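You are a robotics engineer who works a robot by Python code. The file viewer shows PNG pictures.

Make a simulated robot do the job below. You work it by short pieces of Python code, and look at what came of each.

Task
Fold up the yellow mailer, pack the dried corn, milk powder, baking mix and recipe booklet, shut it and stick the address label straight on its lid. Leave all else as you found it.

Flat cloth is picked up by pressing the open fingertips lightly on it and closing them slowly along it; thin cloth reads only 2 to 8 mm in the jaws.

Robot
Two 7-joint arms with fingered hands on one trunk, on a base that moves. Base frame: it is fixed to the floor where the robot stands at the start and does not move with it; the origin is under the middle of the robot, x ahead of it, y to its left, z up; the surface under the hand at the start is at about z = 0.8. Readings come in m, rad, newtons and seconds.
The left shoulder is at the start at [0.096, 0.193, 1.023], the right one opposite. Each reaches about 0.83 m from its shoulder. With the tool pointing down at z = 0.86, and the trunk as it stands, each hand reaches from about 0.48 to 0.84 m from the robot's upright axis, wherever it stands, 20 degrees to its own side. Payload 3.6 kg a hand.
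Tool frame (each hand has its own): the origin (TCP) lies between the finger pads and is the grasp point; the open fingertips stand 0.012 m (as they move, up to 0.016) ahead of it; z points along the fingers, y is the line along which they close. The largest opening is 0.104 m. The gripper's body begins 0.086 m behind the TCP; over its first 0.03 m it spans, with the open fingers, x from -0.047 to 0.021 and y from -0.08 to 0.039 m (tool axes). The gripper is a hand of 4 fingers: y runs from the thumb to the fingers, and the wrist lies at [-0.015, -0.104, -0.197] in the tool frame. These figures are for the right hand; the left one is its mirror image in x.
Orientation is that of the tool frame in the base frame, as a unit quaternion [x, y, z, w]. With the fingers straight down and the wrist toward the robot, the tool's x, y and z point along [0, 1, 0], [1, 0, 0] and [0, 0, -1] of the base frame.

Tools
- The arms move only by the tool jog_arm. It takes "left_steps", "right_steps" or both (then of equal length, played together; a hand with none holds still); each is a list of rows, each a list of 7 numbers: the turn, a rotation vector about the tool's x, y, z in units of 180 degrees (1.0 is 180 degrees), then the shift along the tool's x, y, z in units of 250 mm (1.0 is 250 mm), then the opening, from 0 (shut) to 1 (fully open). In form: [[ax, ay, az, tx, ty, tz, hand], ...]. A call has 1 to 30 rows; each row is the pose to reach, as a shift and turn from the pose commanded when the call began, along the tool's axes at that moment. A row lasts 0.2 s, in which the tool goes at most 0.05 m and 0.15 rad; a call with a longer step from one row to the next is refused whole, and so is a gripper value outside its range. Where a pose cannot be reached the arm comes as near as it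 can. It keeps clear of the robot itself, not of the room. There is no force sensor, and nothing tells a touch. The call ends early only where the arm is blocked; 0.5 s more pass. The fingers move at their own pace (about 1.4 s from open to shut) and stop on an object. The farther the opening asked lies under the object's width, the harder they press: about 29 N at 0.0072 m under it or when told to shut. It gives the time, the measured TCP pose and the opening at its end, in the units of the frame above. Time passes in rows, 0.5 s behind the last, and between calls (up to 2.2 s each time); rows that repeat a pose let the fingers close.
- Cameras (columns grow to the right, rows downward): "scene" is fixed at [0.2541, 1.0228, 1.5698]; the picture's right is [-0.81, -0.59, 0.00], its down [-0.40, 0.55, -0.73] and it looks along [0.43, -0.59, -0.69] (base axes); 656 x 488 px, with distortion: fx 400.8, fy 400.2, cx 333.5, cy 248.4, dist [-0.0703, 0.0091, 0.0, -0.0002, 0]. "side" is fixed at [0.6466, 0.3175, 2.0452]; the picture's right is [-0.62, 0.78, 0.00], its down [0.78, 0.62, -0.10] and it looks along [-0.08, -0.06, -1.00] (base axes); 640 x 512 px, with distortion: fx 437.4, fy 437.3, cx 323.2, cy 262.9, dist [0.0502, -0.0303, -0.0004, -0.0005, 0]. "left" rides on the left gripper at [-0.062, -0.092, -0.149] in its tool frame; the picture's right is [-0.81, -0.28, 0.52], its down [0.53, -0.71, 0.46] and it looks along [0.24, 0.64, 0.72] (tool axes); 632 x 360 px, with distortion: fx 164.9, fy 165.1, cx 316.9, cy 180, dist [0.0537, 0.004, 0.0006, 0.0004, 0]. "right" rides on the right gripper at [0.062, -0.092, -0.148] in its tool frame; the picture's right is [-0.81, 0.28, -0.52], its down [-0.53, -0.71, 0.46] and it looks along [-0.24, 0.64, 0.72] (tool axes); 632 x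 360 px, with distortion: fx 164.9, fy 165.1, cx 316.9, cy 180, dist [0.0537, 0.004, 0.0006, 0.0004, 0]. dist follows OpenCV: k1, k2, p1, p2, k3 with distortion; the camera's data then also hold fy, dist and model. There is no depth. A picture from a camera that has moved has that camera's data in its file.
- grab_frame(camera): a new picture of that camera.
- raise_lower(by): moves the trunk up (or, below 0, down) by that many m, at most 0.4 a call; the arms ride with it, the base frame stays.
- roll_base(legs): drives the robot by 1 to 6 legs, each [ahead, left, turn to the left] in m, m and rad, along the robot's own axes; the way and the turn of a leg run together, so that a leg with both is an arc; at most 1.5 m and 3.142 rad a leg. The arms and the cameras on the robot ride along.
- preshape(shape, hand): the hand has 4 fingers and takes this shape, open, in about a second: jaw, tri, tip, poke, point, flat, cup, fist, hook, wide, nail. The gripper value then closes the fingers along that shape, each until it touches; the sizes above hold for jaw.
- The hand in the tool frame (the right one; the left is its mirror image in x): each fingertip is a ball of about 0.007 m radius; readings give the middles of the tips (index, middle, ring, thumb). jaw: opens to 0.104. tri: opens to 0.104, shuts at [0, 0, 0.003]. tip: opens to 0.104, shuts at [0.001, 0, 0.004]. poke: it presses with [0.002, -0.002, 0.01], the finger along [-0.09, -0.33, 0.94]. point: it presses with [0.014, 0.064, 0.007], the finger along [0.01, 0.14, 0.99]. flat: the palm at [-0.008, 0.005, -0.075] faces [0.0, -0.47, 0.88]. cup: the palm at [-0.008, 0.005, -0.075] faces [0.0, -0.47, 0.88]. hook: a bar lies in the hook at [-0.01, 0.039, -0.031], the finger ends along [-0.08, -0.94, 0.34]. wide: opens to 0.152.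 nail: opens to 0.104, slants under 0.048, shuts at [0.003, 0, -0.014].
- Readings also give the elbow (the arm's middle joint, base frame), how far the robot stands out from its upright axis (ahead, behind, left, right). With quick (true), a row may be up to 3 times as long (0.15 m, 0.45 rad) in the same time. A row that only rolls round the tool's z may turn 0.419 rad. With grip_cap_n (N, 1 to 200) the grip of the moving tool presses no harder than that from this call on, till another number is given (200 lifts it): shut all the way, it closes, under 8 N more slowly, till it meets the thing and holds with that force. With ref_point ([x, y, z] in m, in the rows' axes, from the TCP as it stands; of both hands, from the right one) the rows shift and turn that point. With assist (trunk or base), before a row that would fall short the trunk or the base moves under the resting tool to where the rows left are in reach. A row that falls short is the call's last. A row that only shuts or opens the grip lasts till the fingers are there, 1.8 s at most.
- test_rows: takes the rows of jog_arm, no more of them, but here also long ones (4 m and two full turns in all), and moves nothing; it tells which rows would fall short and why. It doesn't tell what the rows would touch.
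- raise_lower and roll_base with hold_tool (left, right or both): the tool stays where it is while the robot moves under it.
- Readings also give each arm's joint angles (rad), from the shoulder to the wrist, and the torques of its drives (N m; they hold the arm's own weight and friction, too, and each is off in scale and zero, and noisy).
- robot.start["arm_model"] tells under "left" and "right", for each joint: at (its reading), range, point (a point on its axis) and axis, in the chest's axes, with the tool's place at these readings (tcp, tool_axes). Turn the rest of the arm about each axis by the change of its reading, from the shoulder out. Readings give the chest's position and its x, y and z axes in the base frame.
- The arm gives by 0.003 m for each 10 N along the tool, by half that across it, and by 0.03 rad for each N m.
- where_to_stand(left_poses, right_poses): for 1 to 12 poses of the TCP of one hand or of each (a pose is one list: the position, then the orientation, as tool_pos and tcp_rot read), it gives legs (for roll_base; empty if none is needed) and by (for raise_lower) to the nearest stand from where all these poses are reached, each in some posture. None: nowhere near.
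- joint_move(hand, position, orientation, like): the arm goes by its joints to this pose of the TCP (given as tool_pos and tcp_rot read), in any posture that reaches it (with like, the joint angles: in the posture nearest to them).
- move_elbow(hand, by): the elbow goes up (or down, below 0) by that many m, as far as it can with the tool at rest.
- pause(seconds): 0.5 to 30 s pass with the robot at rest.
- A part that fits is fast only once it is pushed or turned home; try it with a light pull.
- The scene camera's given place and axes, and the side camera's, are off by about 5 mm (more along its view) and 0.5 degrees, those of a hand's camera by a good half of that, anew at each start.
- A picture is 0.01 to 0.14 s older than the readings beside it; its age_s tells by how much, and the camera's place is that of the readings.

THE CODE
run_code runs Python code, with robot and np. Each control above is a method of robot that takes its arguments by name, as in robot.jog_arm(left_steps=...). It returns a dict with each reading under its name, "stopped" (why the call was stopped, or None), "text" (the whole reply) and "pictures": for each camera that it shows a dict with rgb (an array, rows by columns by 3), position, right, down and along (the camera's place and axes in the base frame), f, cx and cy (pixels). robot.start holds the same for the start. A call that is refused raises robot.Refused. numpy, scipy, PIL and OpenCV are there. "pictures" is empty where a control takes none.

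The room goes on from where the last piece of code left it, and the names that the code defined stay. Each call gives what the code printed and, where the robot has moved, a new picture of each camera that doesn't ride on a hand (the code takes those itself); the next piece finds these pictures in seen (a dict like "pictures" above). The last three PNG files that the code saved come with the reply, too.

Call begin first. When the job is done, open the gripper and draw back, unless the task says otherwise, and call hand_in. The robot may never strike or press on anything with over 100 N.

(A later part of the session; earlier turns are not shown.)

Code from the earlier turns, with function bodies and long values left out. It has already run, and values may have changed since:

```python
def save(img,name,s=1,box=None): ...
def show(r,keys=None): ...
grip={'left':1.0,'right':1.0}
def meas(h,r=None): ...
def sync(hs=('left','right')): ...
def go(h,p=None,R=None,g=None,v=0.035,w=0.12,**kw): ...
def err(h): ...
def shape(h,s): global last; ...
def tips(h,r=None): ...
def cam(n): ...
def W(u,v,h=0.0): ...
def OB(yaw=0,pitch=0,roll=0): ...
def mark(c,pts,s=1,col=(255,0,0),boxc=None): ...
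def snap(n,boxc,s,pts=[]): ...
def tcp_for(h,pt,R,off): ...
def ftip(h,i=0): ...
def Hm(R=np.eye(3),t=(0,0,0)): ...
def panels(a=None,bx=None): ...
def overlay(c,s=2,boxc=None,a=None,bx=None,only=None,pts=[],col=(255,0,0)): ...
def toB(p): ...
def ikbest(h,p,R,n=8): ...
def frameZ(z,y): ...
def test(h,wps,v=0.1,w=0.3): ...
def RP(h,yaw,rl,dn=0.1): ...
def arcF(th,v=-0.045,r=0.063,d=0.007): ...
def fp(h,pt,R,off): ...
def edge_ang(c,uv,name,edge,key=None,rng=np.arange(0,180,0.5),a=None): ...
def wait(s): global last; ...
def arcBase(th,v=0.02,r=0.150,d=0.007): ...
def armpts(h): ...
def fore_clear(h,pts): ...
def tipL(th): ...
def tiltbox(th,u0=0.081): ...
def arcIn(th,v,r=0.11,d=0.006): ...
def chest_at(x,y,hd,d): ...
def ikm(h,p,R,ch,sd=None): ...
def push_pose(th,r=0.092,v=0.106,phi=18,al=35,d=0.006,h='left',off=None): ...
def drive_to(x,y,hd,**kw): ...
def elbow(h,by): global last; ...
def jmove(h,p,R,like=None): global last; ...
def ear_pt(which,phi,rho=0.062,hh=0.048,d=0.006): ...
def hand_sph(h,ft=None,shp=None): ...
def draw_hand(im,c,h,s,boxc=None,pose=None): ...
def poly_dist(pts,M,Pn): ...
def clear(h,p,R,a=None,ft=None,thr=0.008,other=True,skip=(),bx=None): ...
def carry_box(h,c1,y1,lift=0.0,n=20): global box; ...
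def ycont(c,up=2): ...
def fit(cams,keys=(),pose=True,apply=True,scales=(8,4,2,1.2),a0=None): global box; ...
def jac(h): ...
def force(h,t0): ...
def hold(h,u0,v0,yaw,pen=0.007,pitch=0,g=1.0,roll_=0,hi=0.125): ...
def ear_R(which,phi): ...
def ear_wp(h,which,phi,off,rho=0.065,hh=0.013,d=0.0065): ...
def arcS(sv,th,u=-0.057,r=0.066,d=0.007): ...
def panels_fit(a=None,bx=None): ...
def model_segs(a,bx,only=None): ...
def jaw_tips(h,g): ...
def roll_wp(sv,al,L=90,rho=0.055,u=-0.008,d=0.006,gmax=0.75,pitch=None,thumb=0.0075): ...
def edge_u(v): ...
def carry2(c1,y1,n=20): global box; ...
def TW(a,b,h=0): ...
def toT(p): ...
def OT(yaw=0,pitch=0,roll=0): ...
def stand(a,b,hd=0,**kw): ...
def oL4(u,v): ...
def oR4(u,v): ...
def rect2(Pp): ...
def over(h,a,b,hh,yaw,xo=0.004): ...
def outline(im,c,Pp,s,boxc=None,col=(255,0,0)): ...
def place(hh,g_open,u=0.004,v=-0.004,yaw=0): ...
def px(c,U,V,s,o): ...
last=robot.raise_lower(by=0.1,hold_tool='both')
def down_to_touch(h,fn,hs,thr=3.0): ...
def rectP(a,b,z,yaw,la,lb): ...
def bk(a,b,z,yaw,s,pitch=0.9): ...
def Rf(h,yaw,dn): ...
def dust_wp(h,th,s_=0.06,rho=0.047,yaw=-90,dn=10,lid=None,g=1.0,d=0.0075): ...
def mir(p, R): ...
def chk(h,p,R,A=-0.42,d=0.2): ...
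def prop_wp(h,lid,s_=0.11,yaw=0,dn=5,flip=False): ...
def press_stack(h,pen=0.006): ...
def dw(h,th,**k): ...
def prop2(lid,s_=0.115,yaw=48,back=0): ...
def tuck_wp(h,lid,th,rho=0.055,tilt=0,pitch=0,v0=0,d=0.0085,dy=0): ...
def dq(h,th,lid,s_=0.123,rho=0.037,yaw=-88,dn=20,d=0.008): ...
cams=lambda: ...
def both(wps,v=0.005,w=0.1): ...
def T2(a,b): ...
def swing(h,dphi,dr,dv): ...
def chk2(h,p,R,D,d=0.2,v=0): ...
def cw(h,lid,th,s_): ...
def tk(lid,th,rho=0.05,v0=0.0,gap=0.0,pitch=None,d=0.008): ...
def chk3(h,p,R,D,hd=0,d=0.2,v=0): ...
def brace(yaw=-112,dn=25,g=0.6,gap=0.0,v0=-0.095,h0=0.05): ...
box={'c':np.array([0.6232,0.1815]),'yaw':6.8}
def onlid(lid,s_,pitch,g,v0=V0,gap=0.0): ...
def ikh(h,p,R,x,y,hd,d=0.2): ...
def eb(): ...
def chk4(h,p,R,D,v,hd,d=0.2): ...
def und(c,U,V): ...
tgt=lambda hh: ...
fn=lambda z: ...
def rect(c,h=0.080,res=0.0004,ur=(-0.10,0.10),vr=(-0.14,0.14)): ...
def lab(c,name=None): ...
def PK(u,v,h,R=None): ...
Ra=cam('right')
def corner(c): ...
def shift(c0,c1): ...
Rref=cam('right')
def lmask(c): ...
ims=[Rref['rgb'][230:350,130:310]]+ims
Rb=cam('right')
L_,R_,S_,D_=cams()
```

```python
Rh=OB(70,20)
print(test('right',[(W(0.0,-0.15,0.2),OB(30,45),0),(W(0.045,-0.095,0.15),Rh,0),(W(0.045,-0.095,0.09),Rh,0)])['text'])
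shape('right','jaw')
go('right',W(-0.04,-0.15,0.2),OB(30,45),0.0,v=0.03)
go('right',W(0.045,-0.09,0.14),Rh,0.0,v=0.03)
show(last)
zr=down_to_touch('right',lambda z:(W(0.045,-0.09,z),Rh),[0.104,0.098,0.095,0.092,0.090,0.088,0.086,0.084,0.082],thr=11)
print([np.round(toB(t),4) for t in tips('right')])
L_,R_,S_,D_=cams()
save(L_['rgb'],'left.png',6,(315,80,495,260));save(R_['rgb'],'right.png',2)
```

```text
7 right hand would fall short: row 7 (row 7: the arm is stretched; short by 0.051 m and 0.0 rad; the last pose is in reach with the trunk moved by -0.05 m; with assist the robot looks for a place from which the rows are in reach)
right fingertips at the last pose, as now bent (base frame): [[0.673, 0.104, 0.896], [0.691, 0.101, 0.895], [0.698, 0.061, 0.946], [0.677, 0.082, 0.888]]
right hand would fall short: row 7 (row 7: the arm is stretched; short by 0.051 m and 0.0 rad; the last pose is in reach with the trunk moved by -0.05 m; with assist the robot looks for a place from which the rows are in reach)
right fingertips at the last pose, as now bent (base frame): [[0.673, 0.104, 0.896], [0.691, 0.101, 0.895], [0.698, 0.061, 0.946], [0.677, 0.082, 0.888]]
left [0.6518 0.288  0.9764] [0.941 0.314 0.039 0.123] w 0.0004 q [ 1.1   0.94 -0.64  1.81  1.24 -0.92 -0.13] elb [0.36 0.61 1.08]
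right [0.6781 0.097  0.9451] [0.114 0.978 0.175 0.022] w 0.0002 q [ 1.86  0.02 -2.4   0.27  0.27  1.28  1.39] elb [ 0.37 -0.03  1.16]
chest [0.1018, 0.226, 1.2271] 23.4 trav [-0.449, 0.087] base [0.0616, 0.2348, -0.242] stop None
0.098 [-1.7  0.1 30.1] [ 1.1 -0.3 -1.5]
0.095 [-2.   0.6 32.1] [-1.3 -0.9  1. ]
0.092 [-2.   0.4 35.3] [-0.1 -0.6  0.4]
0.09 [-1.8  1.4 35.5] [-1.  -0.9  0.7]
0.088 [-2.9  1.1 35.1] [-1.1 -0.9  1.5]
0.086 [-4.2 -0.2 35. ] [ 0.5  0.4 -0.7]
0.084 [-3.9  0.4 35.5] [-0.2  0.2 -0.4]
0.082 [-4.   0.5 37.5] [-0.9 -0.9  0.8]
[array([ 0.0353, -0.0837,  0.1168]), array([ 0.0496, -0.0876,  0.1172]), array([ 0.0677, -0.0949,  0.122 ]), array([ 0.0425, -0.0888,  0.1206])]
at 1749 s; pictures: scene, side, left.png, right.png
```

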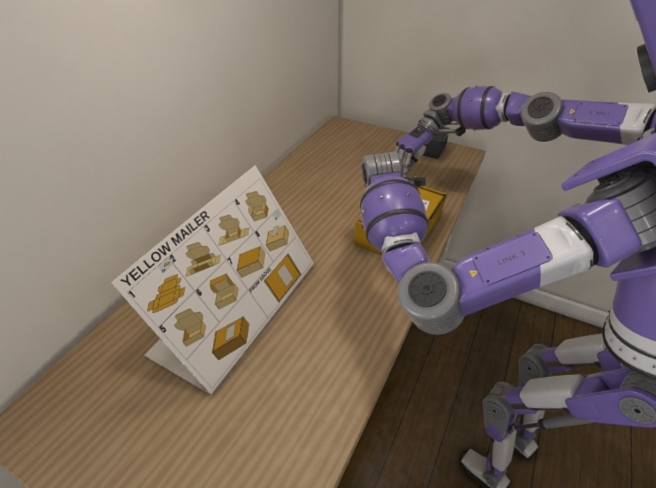

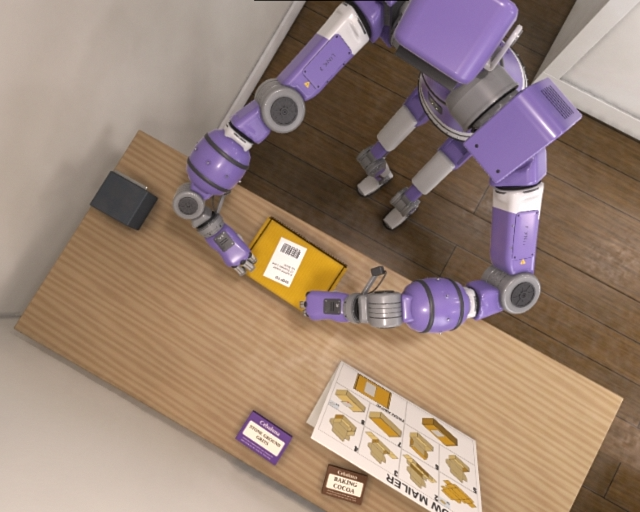

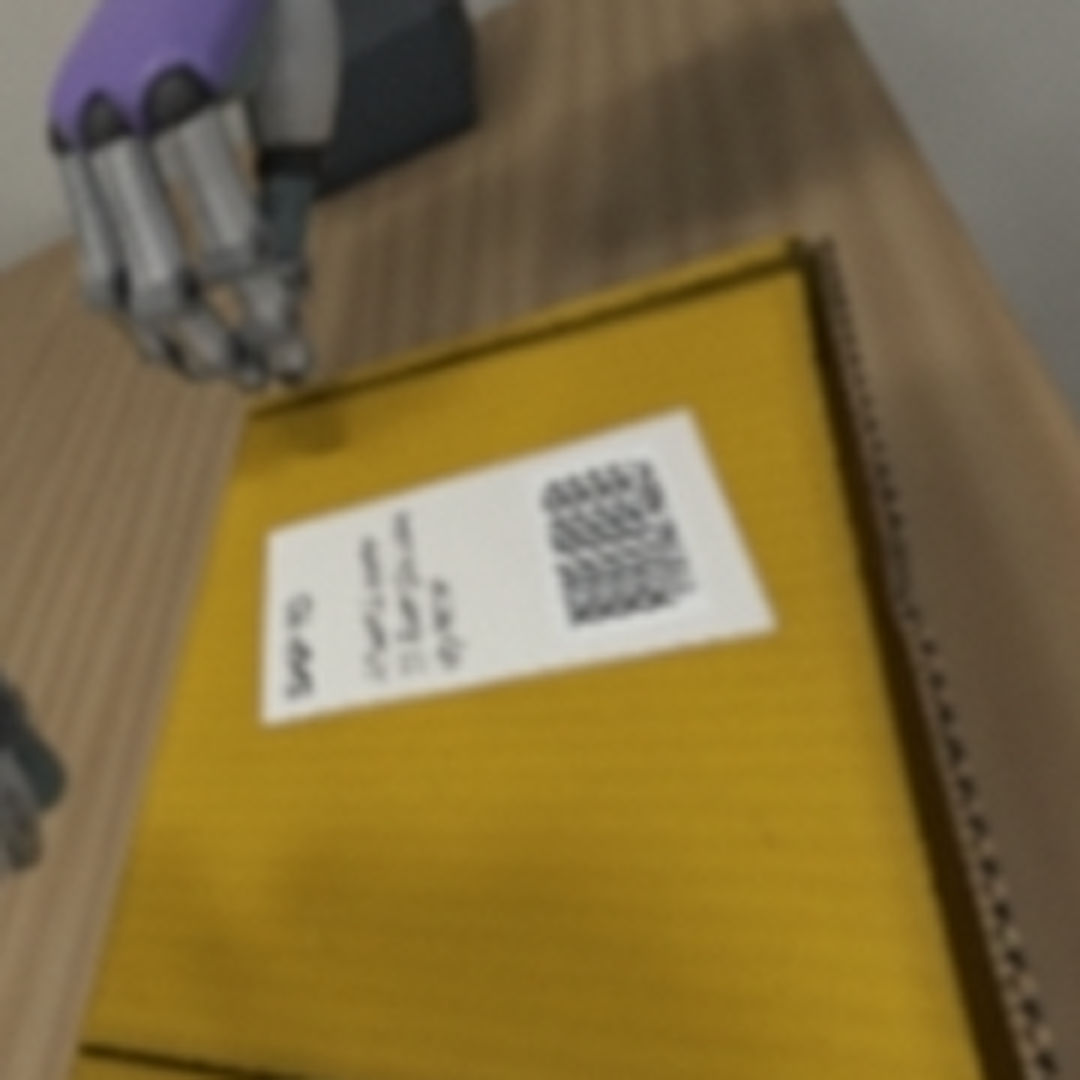

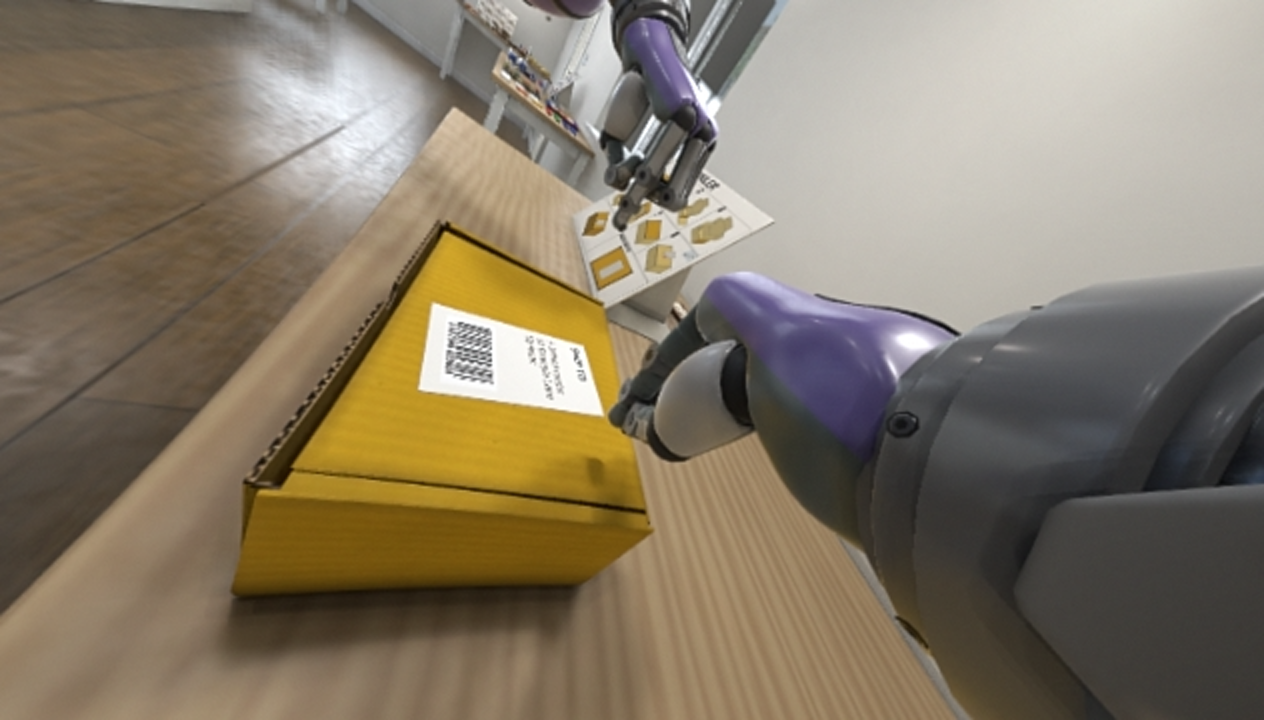

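```python
sync(['right']);grip['right']=0
go('right',W(0.02,-0.10,0.16),Rh,0.0,v=0.02)
r=robot.raise_lower(by=-0.08,hold_tool='both');print(r['stopped'])
wait(0.5);sync();grip['right']=0;show(last)
print(test('right',[(W(0.045,-0.09,0.14),Rh,0),(W(0.045,-0.09,0.08),Rh,0)])['text'])
print(test('left',[(*PK(-0.048,-0.073,0.12),1),(*PK(-0.048,-0.073,0.075),1),(*PK(-0.048,-0.04,0.075),1)])['text'])
```

```text
None
left [0.6514 0.2877 0.9754] [0.941 0.314 0.039 0.123] w 0.0004 q [ 1.33  0.98 -0.55  1.92  1.3  -1.1  -0.02] elb [0.39 0.61 1.02]
right [0.6538 0.0836 0.9668] [0.115 0.978 0.171 0.025] w 0.0002 q [ 2.33  0.39 -2.14  1.04 -0.06  0.98  1.58] elb [ 0.35 -0.13  1.19]
chest [0.1194, 0.2211, 1.1486] 30.3 trav [-0.369, 0.167] base [0.0616, 0.2348, -0.242] stop None
2 every row is in reach
right fingertips at the last pose, as now bent (base frame): [[0.672, 0.103, 0.881], [0.687, 0.102, 0.882], [0.705, 0.096, 0.885], [0.679, 0.099, 0.885]]
every row is in reach
right fingertips at the last pose, as now bent (base frame): [[0.672, 0.103, 0.881], [0.687, 0.102, 0.882], [0.705, 0.096, 0.885], [0.679, 0.099, 0.885]]
5 every row is in reach
left fingertips at the last pose, as now bent (base frame): [[0.581, 0.134, 0.888], [0.592, 0.14, 0.938], [0.608, 0.145, 0.946], [0.577, 0.138, 0.932]]
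every row is in reach
left fingertips at the last pose, as now bent (base frame): [[0.581, 0.134, 0.888], [0.592, 0.14, 0.938], [0.608, 0.145, 0.946], [0.577, 0.138, 0.932]]
at 1753 s; pictures: scene, side
```

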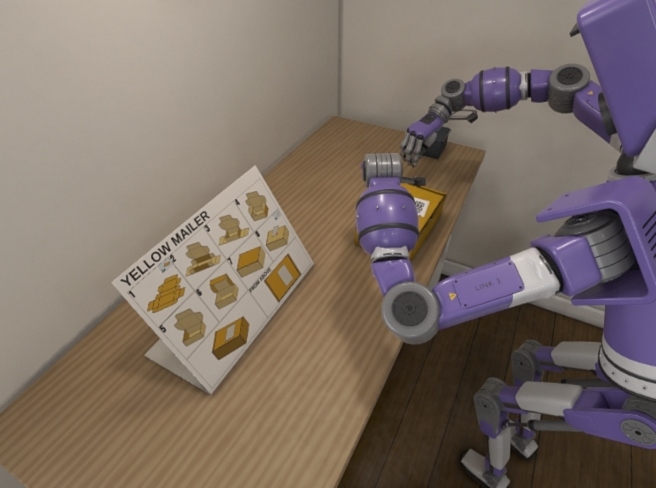

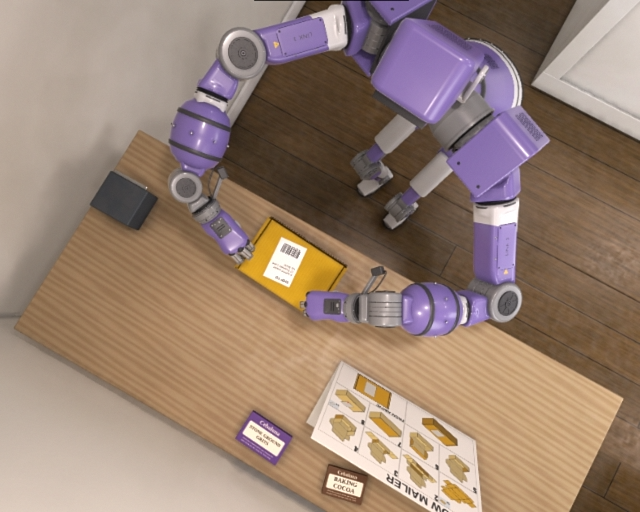

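```python
go('right',W(0.052,-0.09,0.125),Rh,0.0,v=0.02)
zr=down_to_touch('right',lambda z:(W(0.052,-0.09,z),Rh),[0.104,0.098,0.095,0.092,0.090,0.088,0.086,0.084,0.082],thr=10)
print([np.round(toB(t),4) for t in tips('right')])
go('left',*PK(-0.048,-0.02,0.13),v=0.03)
go('left',*PK(-0.048,-0.066,0.10),v=0.015)
go('left',*PK(-0.048,-0.066,0.082),v=0.005)
print(err('left'),err('right'),last['stopped'])
L_,R_,S_,D_=cams()
save(rect(L_),'rl.png',1.5);save(R_['rgb'],'right.png',2)
```

```text
0.098 [-0.6 -0.6 -1.8] [ 0.7  0.4 -0.3]
0.095 [ 0.1 -0.7 -1. ] [-0.5 -0.3  0.9]
0.092 [-1.3  0.7 -1.8] [ 0.  -0.1 -0.2]
0.09 [0.5 1.  0.6] [-0.   0.1 -0.9]
0.088 [0.5 1.  2.4] [ 1.1  0.3 -5.1]
0.086 [0.5 1.1 4.1] [ 1.1  0.1 -9.1]
0.084 [-0.3  0.7  5. ] [  2.2   0.1 -12.4]
[array([ 0.046 , -0.084 ,  0.0863]), array([ 0.0603, -0.0878,  0.0867]), array([ 0.0785, -0.0949,  0.0913]), array([ 0.053 , -0.0877,  0.0892])]
(array([ 0.3, -0.8,  1. ]), array([ 0.1, -0.3, -0. ])) (array([0. , 0.2, 4.9]), array([0.2, 0. , 0.4])) None
at 1764 s; pictures: scene, side, rl.png, right.png
```

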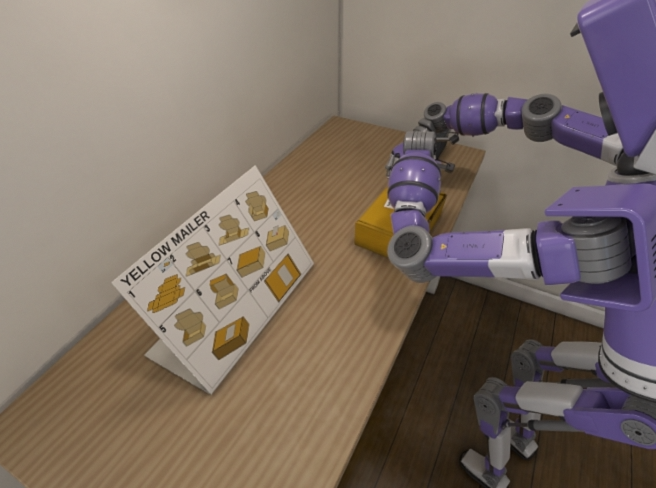

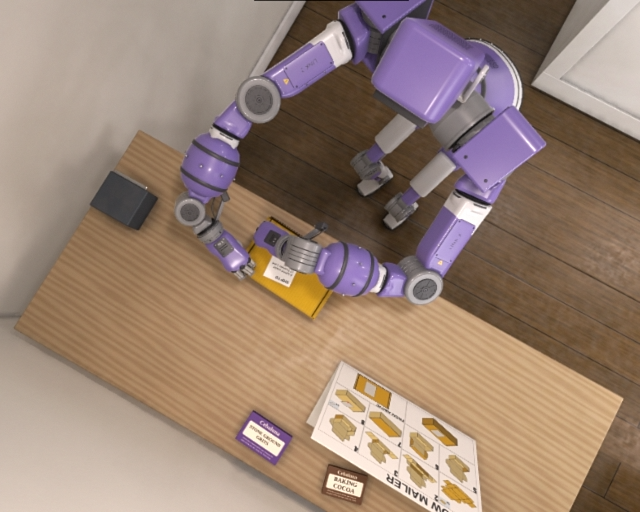

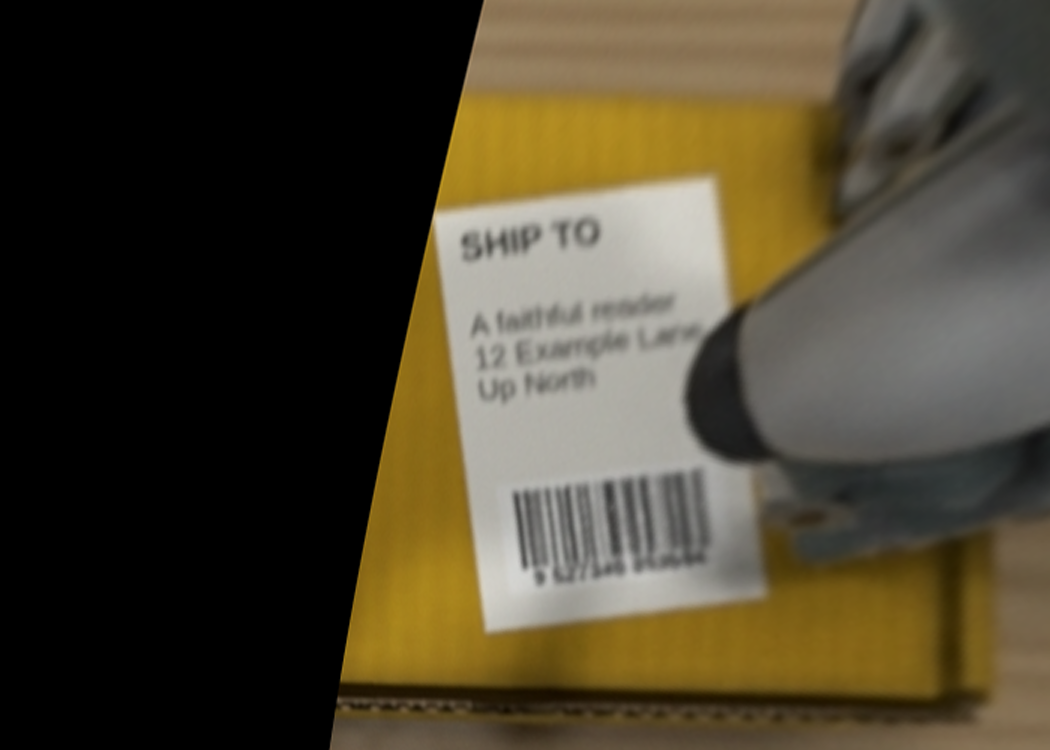

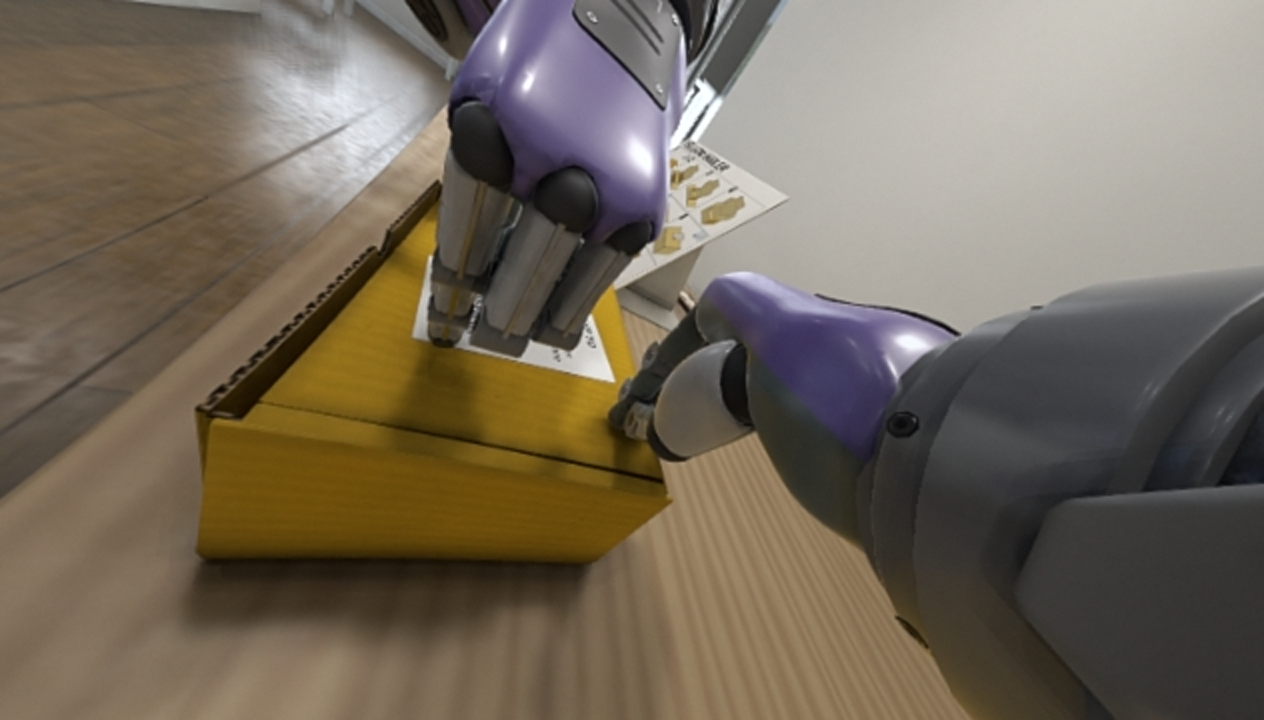

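```python
def tipT(h,i=0):
    p,R=meas(h);return np.round(R.T@(tips(h)[i]-p),4)
go('left',*PK(-0.048,-0.064,0.079),v=0.002);t0=last['left_joint torques'];print(tipT('left'))
for hh in np.arange(0.078,0.0715,-0.0007):
    go('left',*PK(-0.048,-0.064,hh),v=0.002);ff=force('left',t0)
    print(round(hh,4),err('left')[0],ff,tipT('left'))
    if ff[2]<-1.3: break
hc=hh
Rref=cam('right');ims=[Rref['rgb'][110:240,170:340]]
for vv in (-0.060,-0.056,-0.052,-0.048,-0.044):
    go('left',*PK(-0.048,vv,hc),v=0.001);print(vv,err('left')[0],force('left',t0),tipT('left'))
    ims.append(cam('right')['rgb'][110:240,170:340])
save(np.vstack([np.hstack(ims[:3]),np.hstack(ims[3:])]),'right.png',3)
L_=cam('left');save(rect(L_),'rl.png',1.5)
```

```text
[-0.0026 -0.0009  0.0023]
0.078 [1.8 0.9 1. ] [ 0.2 -2.1 -1.4] [-0.0026 -0.0009  0.0023]
-0.06 [0.6 1.  0. ] [-0.5  0.7 -0.4] [-0.0026 -0.0009  0.0023]
-0.056 [1.3 0.6 1. ] [0.2 0.8 0.5] [-0.0026 -0.0009  0.0023]
-0.052 [-0.3  0.5  0.7] [-0.1  1.  -0.7] [-0.0026 -0.0009  0.0023]
-0.048 [1.7 0.8 0. ] [-0.3  1.  -0.1] [-0.0026 -0.0009  0.0023]
-0.044 [ 2.1 -1.5 -0.1] [-0.7  1.2 -0.5] [-0.0026 -0.0009  0.0023]
at 1770 s; pictures: scene, side, right.png, rl.png
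```

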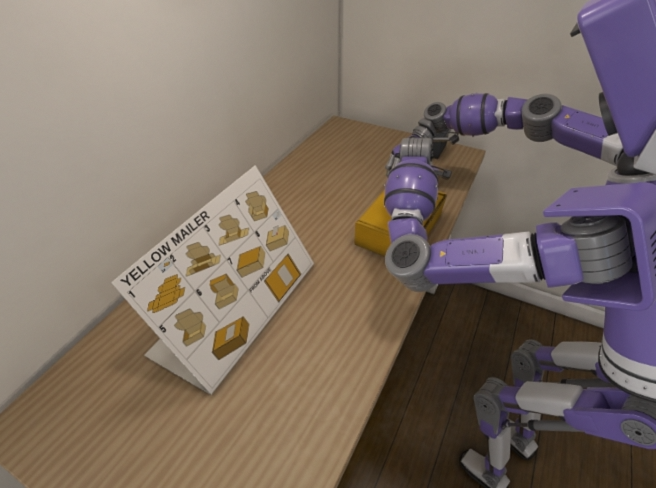

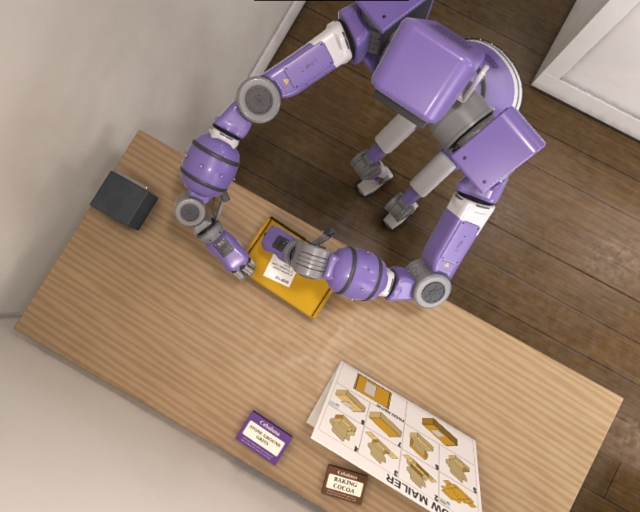

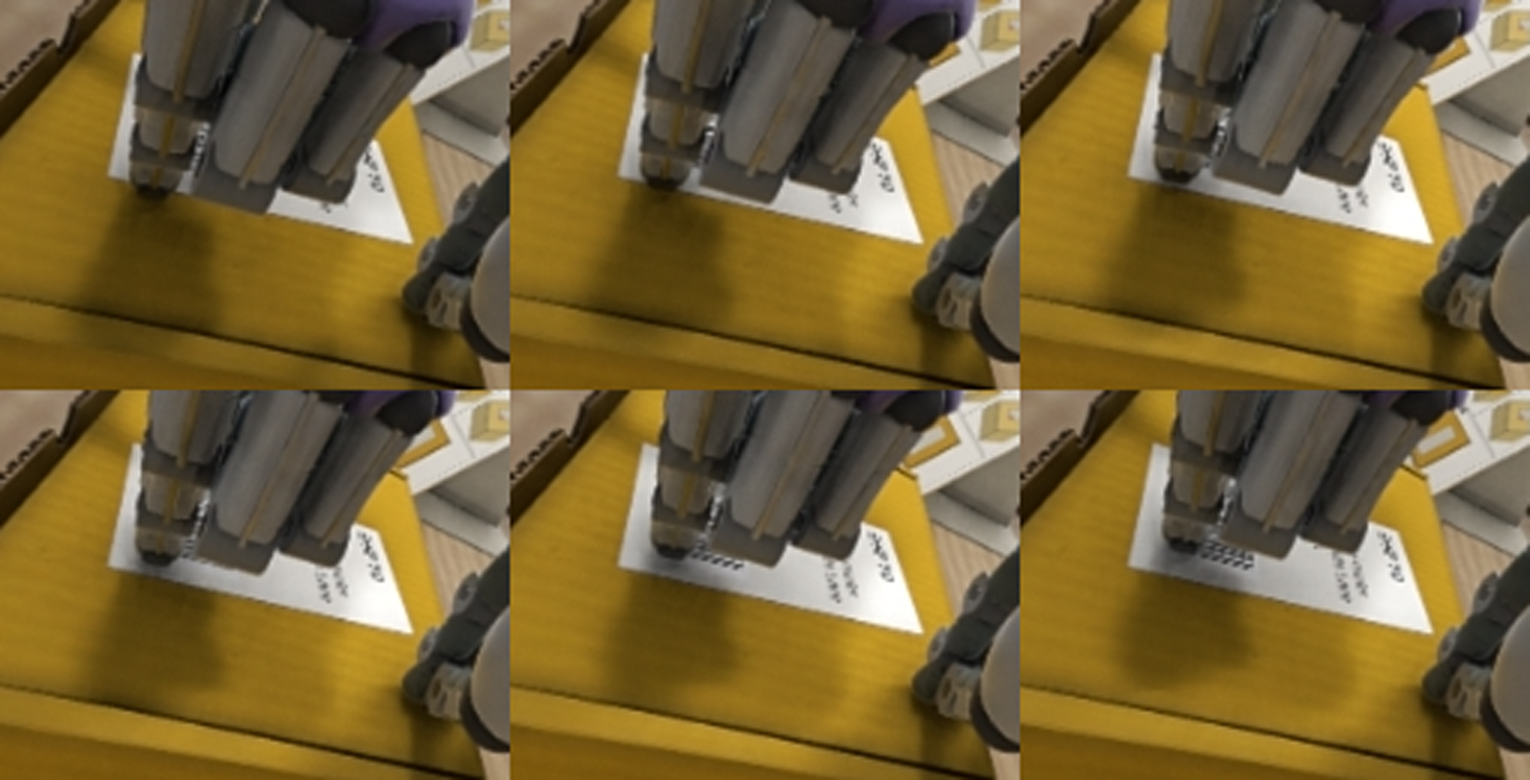

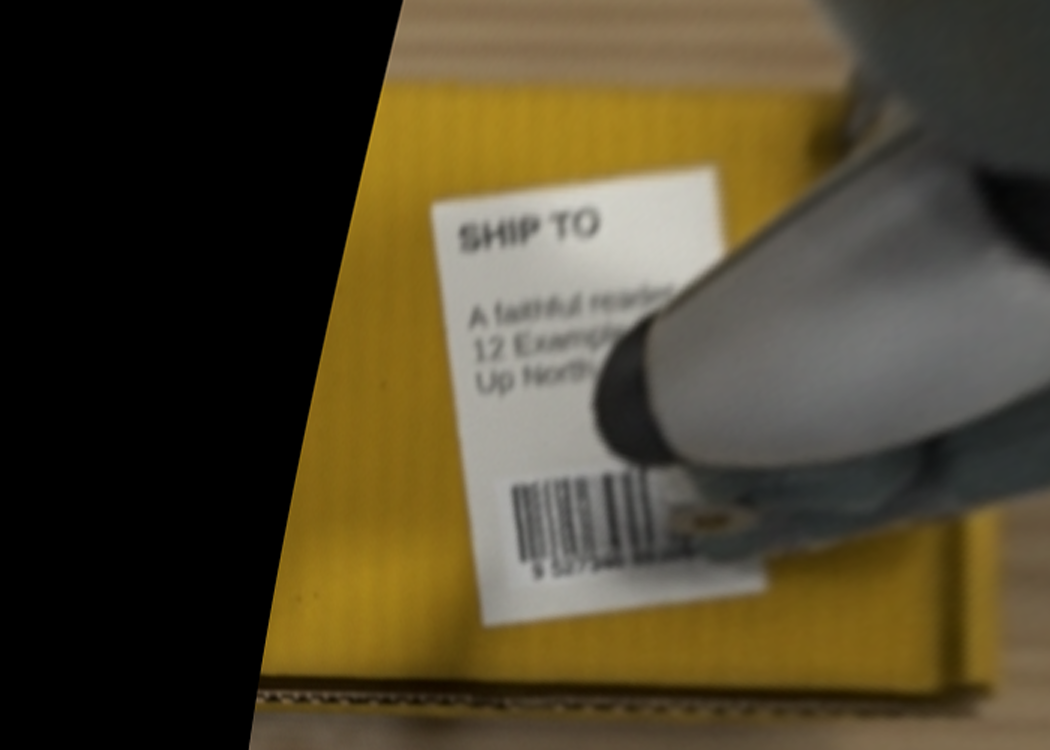

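```python
go('left',*PK(-0.048,-0.064,0.080),v=0.005)
go('left',*PK(-0.048,-0.064,0.078),v=0.002);t0=last['left_joint torques'];tt0=tipT('left')
for hh in np.arange(0.077,0.070,-0.0006):
    go('left',*PK(-0.048,-0.064,hh),v=0.002);ff=force('left',t0);d=tipT('left')-tt0
    print(round(hh,4),err('left')[0],ff,d*1000)
    if np.linalg.norm(d)>0.0004 or ff[2]<-3: break
hc=hh
Rref=cam('right');ims=[Rref['rgb'][110:240,170:340]]
for vv in (-0.060,-0.056,-0.052,-0.048,-0.044):
    go('left',*PK(-0.048,vv,hc),v=0.001);print(vv,err('left')[0],force('left',t0),(tipT('left')-tt0)*1000)
    ims.append(cam('right')['rgb'][110:240,170:340])
save(np.vstack([np.hstack(ims[:3]),np.hstack(ims[3:])]),'right.png',3)
L_=cam('left');save(rect(L_),'rl.png',1.5)
```

```text
0.077 [1.6 0.9 1.8] [-0.4  2.6  0.3] [0. 0. 0.]
0.0764 [ 0.5 -1.   1.8] [-0.2  2.9  0.5] [0. 0. 0.]
0.0758 [ 1.5 -0.8  0.4] [-0.1  0.7  0.3] [0. 0. 0.]
0.0752 [ 0.6 -0.2  1.4] [-0.3  2.9  0.6] [0. 0. 0.]
0.0746 [ 0.6 -0.2  2. ] [-0.   2.7  0.5] [ 0.3  1.  -0.2]
-0.06 [1.  0.5 1.9] [ 0.9  2.2 -1.1] [ 0.3  1.  -0.2]
-0.056 [1.4 1.4 1.6] [ 0.6  3.7 -3.6] [0.4 2.5 0.6]
-0.052 [ 0.9 -0.7  2.6] [ 0.6  6.7 -4.5] [0.4 4.2 1.4]
-0.048 [ 2.6 -0.2  1.1] [-1.8  5.7 -2.4] [-0.1  0.9  1.2]
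-0.044 [ 1.8 -0.8  1.3] [-0.4  9.  -2.4] [1.  3.3 1.2]
at 1781 s; pictures: scene, side, right.png, rl.png
```

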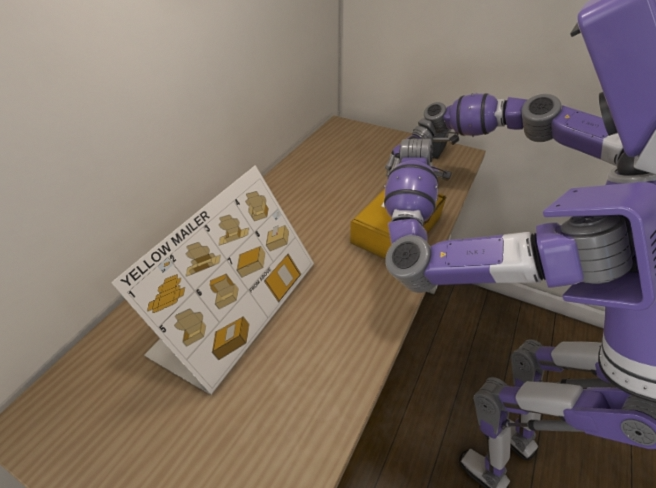

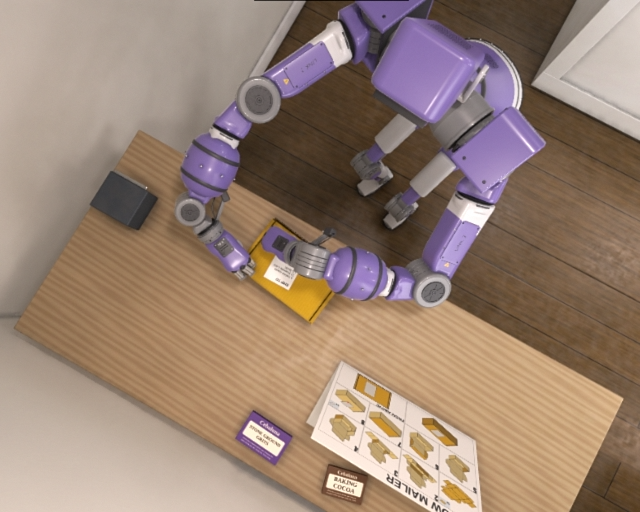

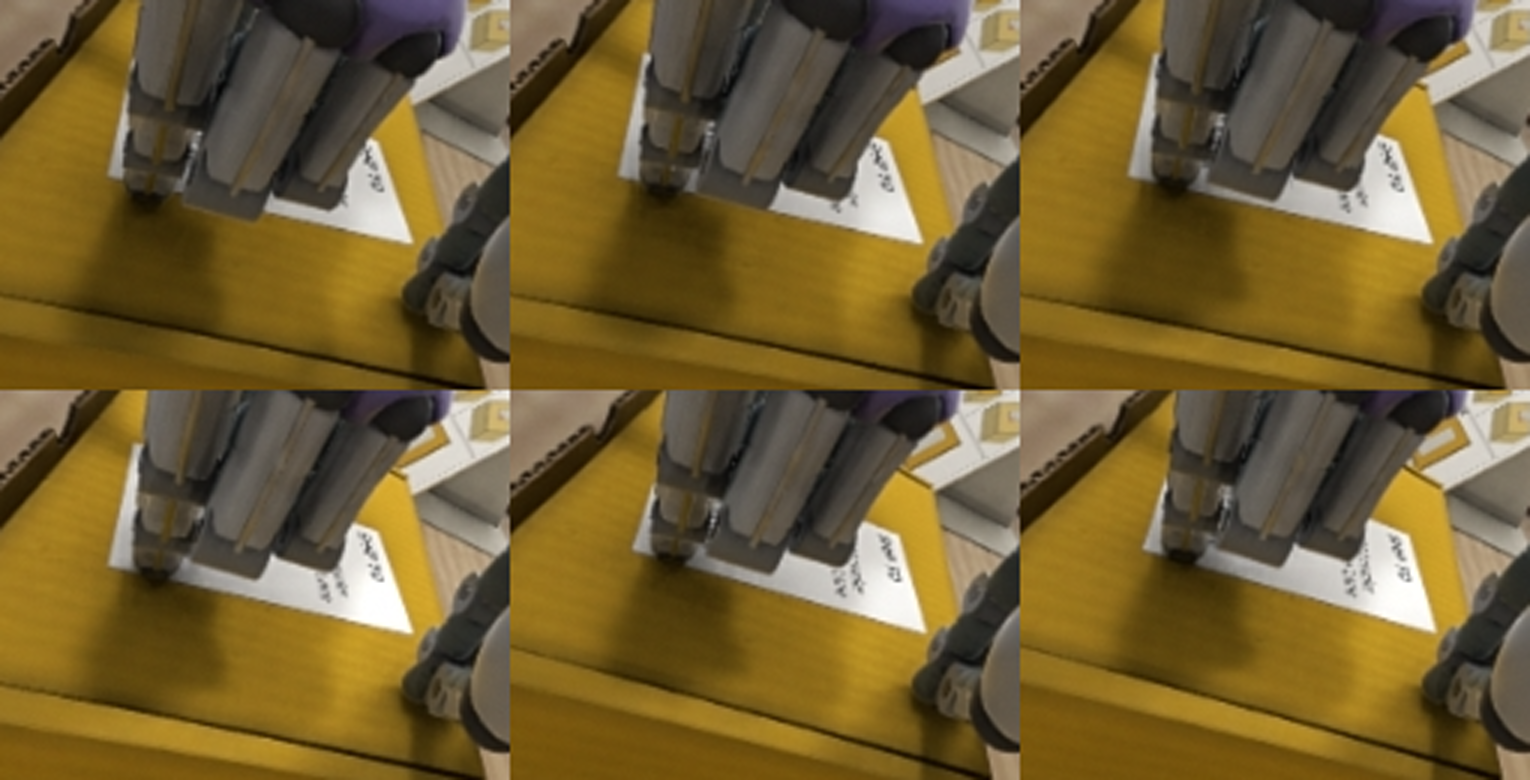

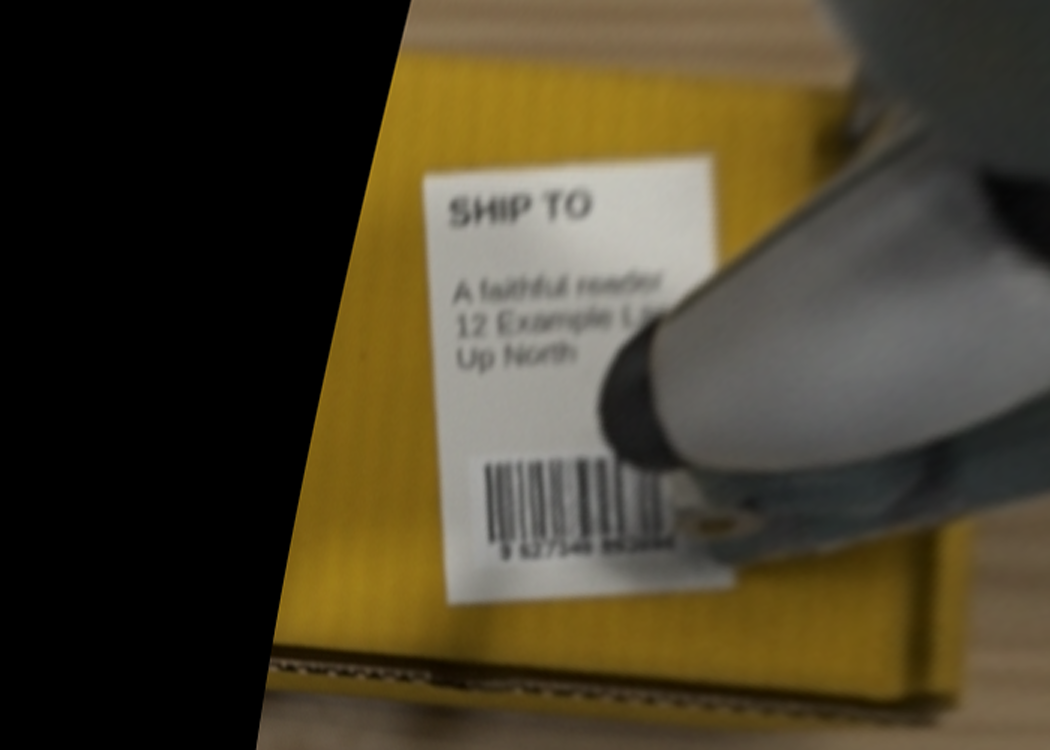

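```python
go('left',*PK(-0.048,-0.049,hc+0.001),v=0.002)
go('left',*PK(-0.048,-0.050,0.11),v=0.01)
go('right',W(0.052,-0.09,0.11),Rh,0.0,v=0.01)
go('right',W(0.0,-0.17,0.17),Rh,0.0,v=0.03)
go('left',*PK(0.02,0.17,0.17,OB(-60,15)),v=0.03)
L_,R_,S_,D_=cams()
print(lab(D_,'rs.png'))
save(R_['rgb'],'right.png',2)
save(S_['rgb'],'scene.png',5,(330,110,490,280))
```

```text
{'u': -0.0028, 'v': -0.0098, 'w': 0.0772, 'l': 0.1148, 'yaw': 3.24}
at 1789 s; pictures: scene, side, rs.png, right.png, scene.png
```

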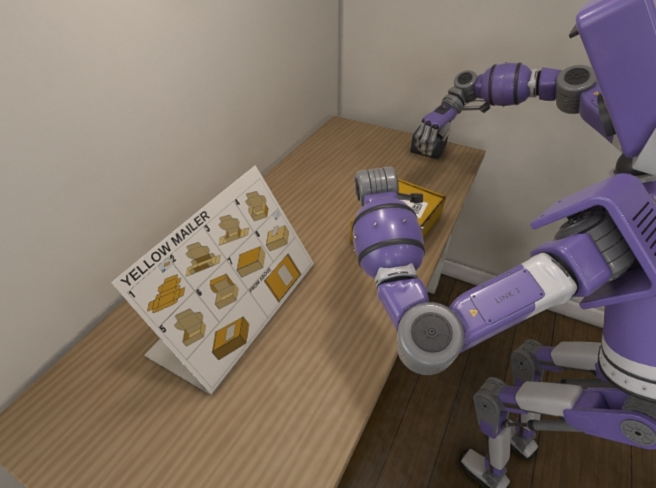

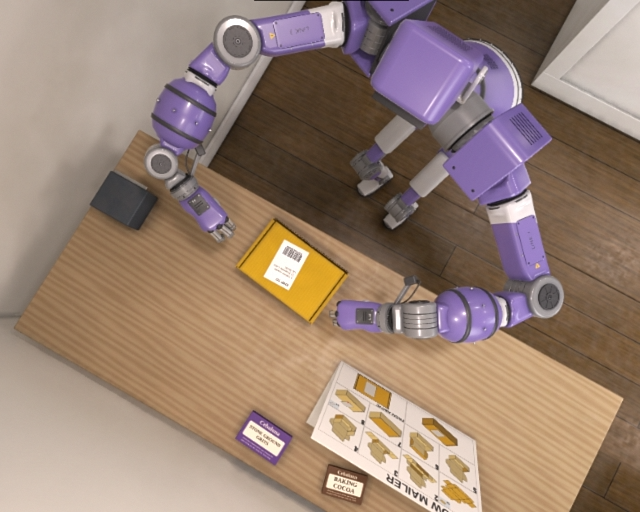

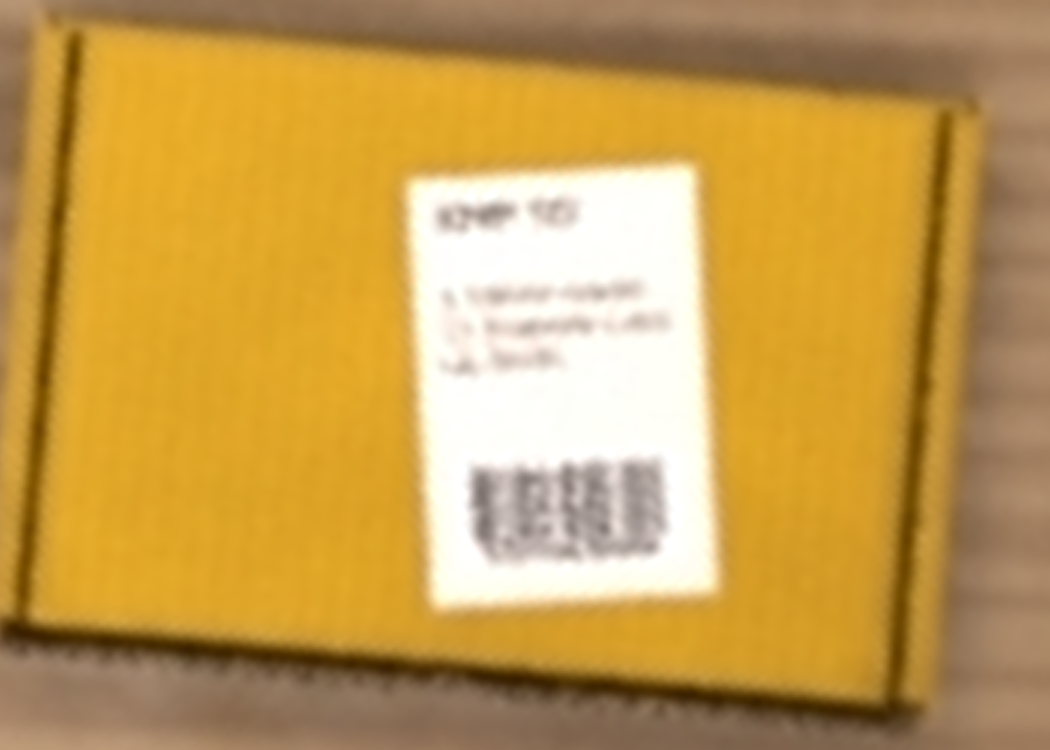

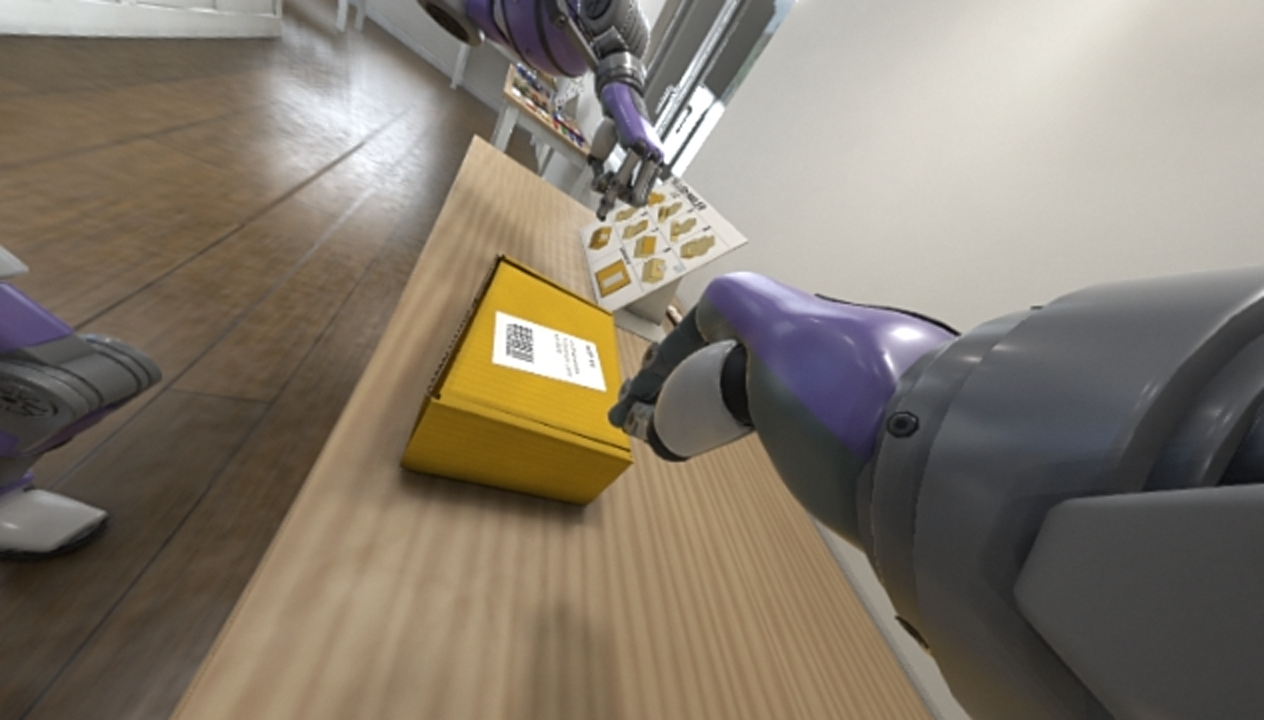

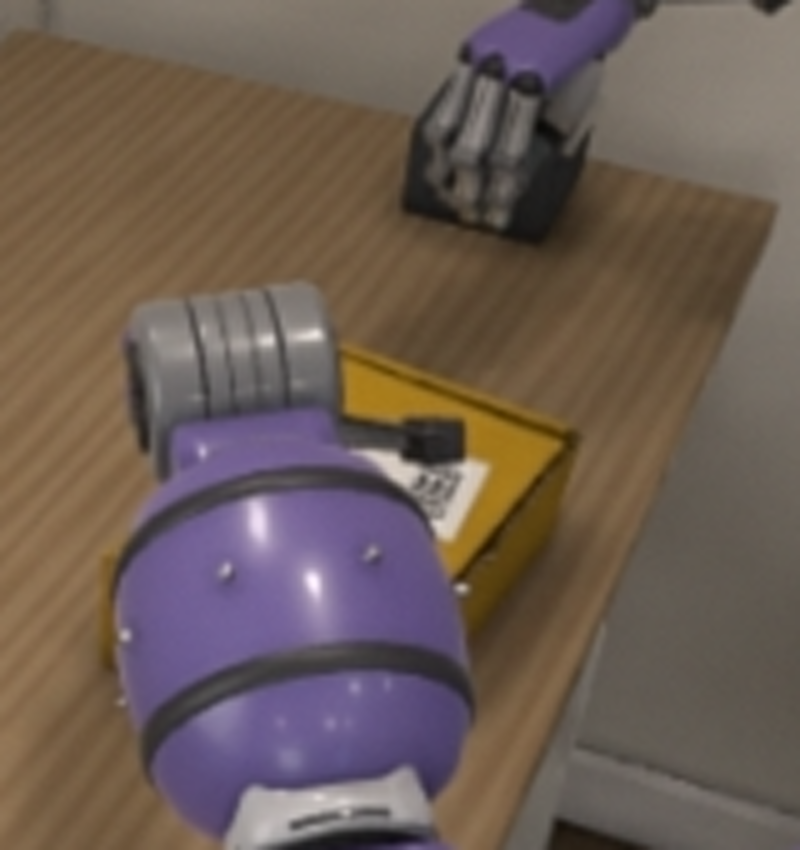

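```python
cnew=W(0.005,0.010,0)[:2];print(box)
box['c']=np.array(cnew);box['yaw']=1.4
print(lab(D_,'rs.png'))
shape('left','nail')
go('left',g=0.3);wait(1.0)
print([tipT('left',i) for i in range(4)])
for yw,pt in ((0,-12),(-15,-12),(-30,-12)):
    print(yw,test('left',[(W(0.05,0.05,0.16),OB(-40,0),0.3),(W(0.045,-0.042,0.12),OB(yw,pt),0.3),(W(0.045,-0.042,0.075),OB(yw,pt),0.3),(W(0.02,-0.042,0.075),OB(yw,pt),0.3)])['text'].split('\n')[0])
print(test('right',[(W(-0.12,-0.10,0.16),OB(20,40),0),(W(-0.125,-0.045,0.06),OB(5,45),0),(W(-0.095,-0.045,0.06),OB(5,45),0)])['text'])
R_=cam('right');save(R_['rgb'],'right.png',8,(260,40,380,130))
```

```text
{'c': array([0.6232, 0.1815]), 'yaw': 6.8}
{'u': -0.0059, 'v': -0.0205, 'w': 0.0773, 'l': 0.115, 'yaw': 8.63}
[array([-0.0022,  0.0234, -0.013 ]), array([ 0.0091, -0.0031, -0.0473]), array([ 0.025 , -0.0068, -0.0548]), array([-0.0017, -0.0242, -0.0151])]
7 every row is in reach
left fingertips at the last pose, as now bent (base frame): [[0.675, 0.15, 0.889], [0.655, 0.16, 0.928], [0.653, 0.176, 0.936], [0.629, 0.148, 0.901]]
0 every row is in reach
6 every row is in reach
left fingertips at the last pose, as now bent (base frame): [[0.673, 0.143, 0.889], [0.657, 0.158, 0.928], [0.659, 0.174, 0.936], [0.629, 0.154, 0.901]]
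-15 every row is in reach
6 every row is in reach
left fingertips at the last pose, as now bent (base frame): [[0.67, 0.137, 0.889], [0.659, 0.156, 0.928], [0.665, 0.171, 0.936], [0.63, 0.159, 0.901]]
-30 every row is in reach
7 every row is in reach
right fingertips at the last pose, as now bent (base frame): [[0.535, 0.152, 0.865], [0.54, 0.139, 0.865], [0.538, 0.118, 0.868], [0.533, 0.144, 0.867]]
every row is in reach
right fingertips at the last pose, as now bent (base frame): [[0.535, 0.152, 0.865], [0.54, 0.139, 0.865], [0.538, 0.118, 0.868], [0.533, 0.144, 0.867]]
at 1792 s; pictures: scene, side, rs.png, right.png
```

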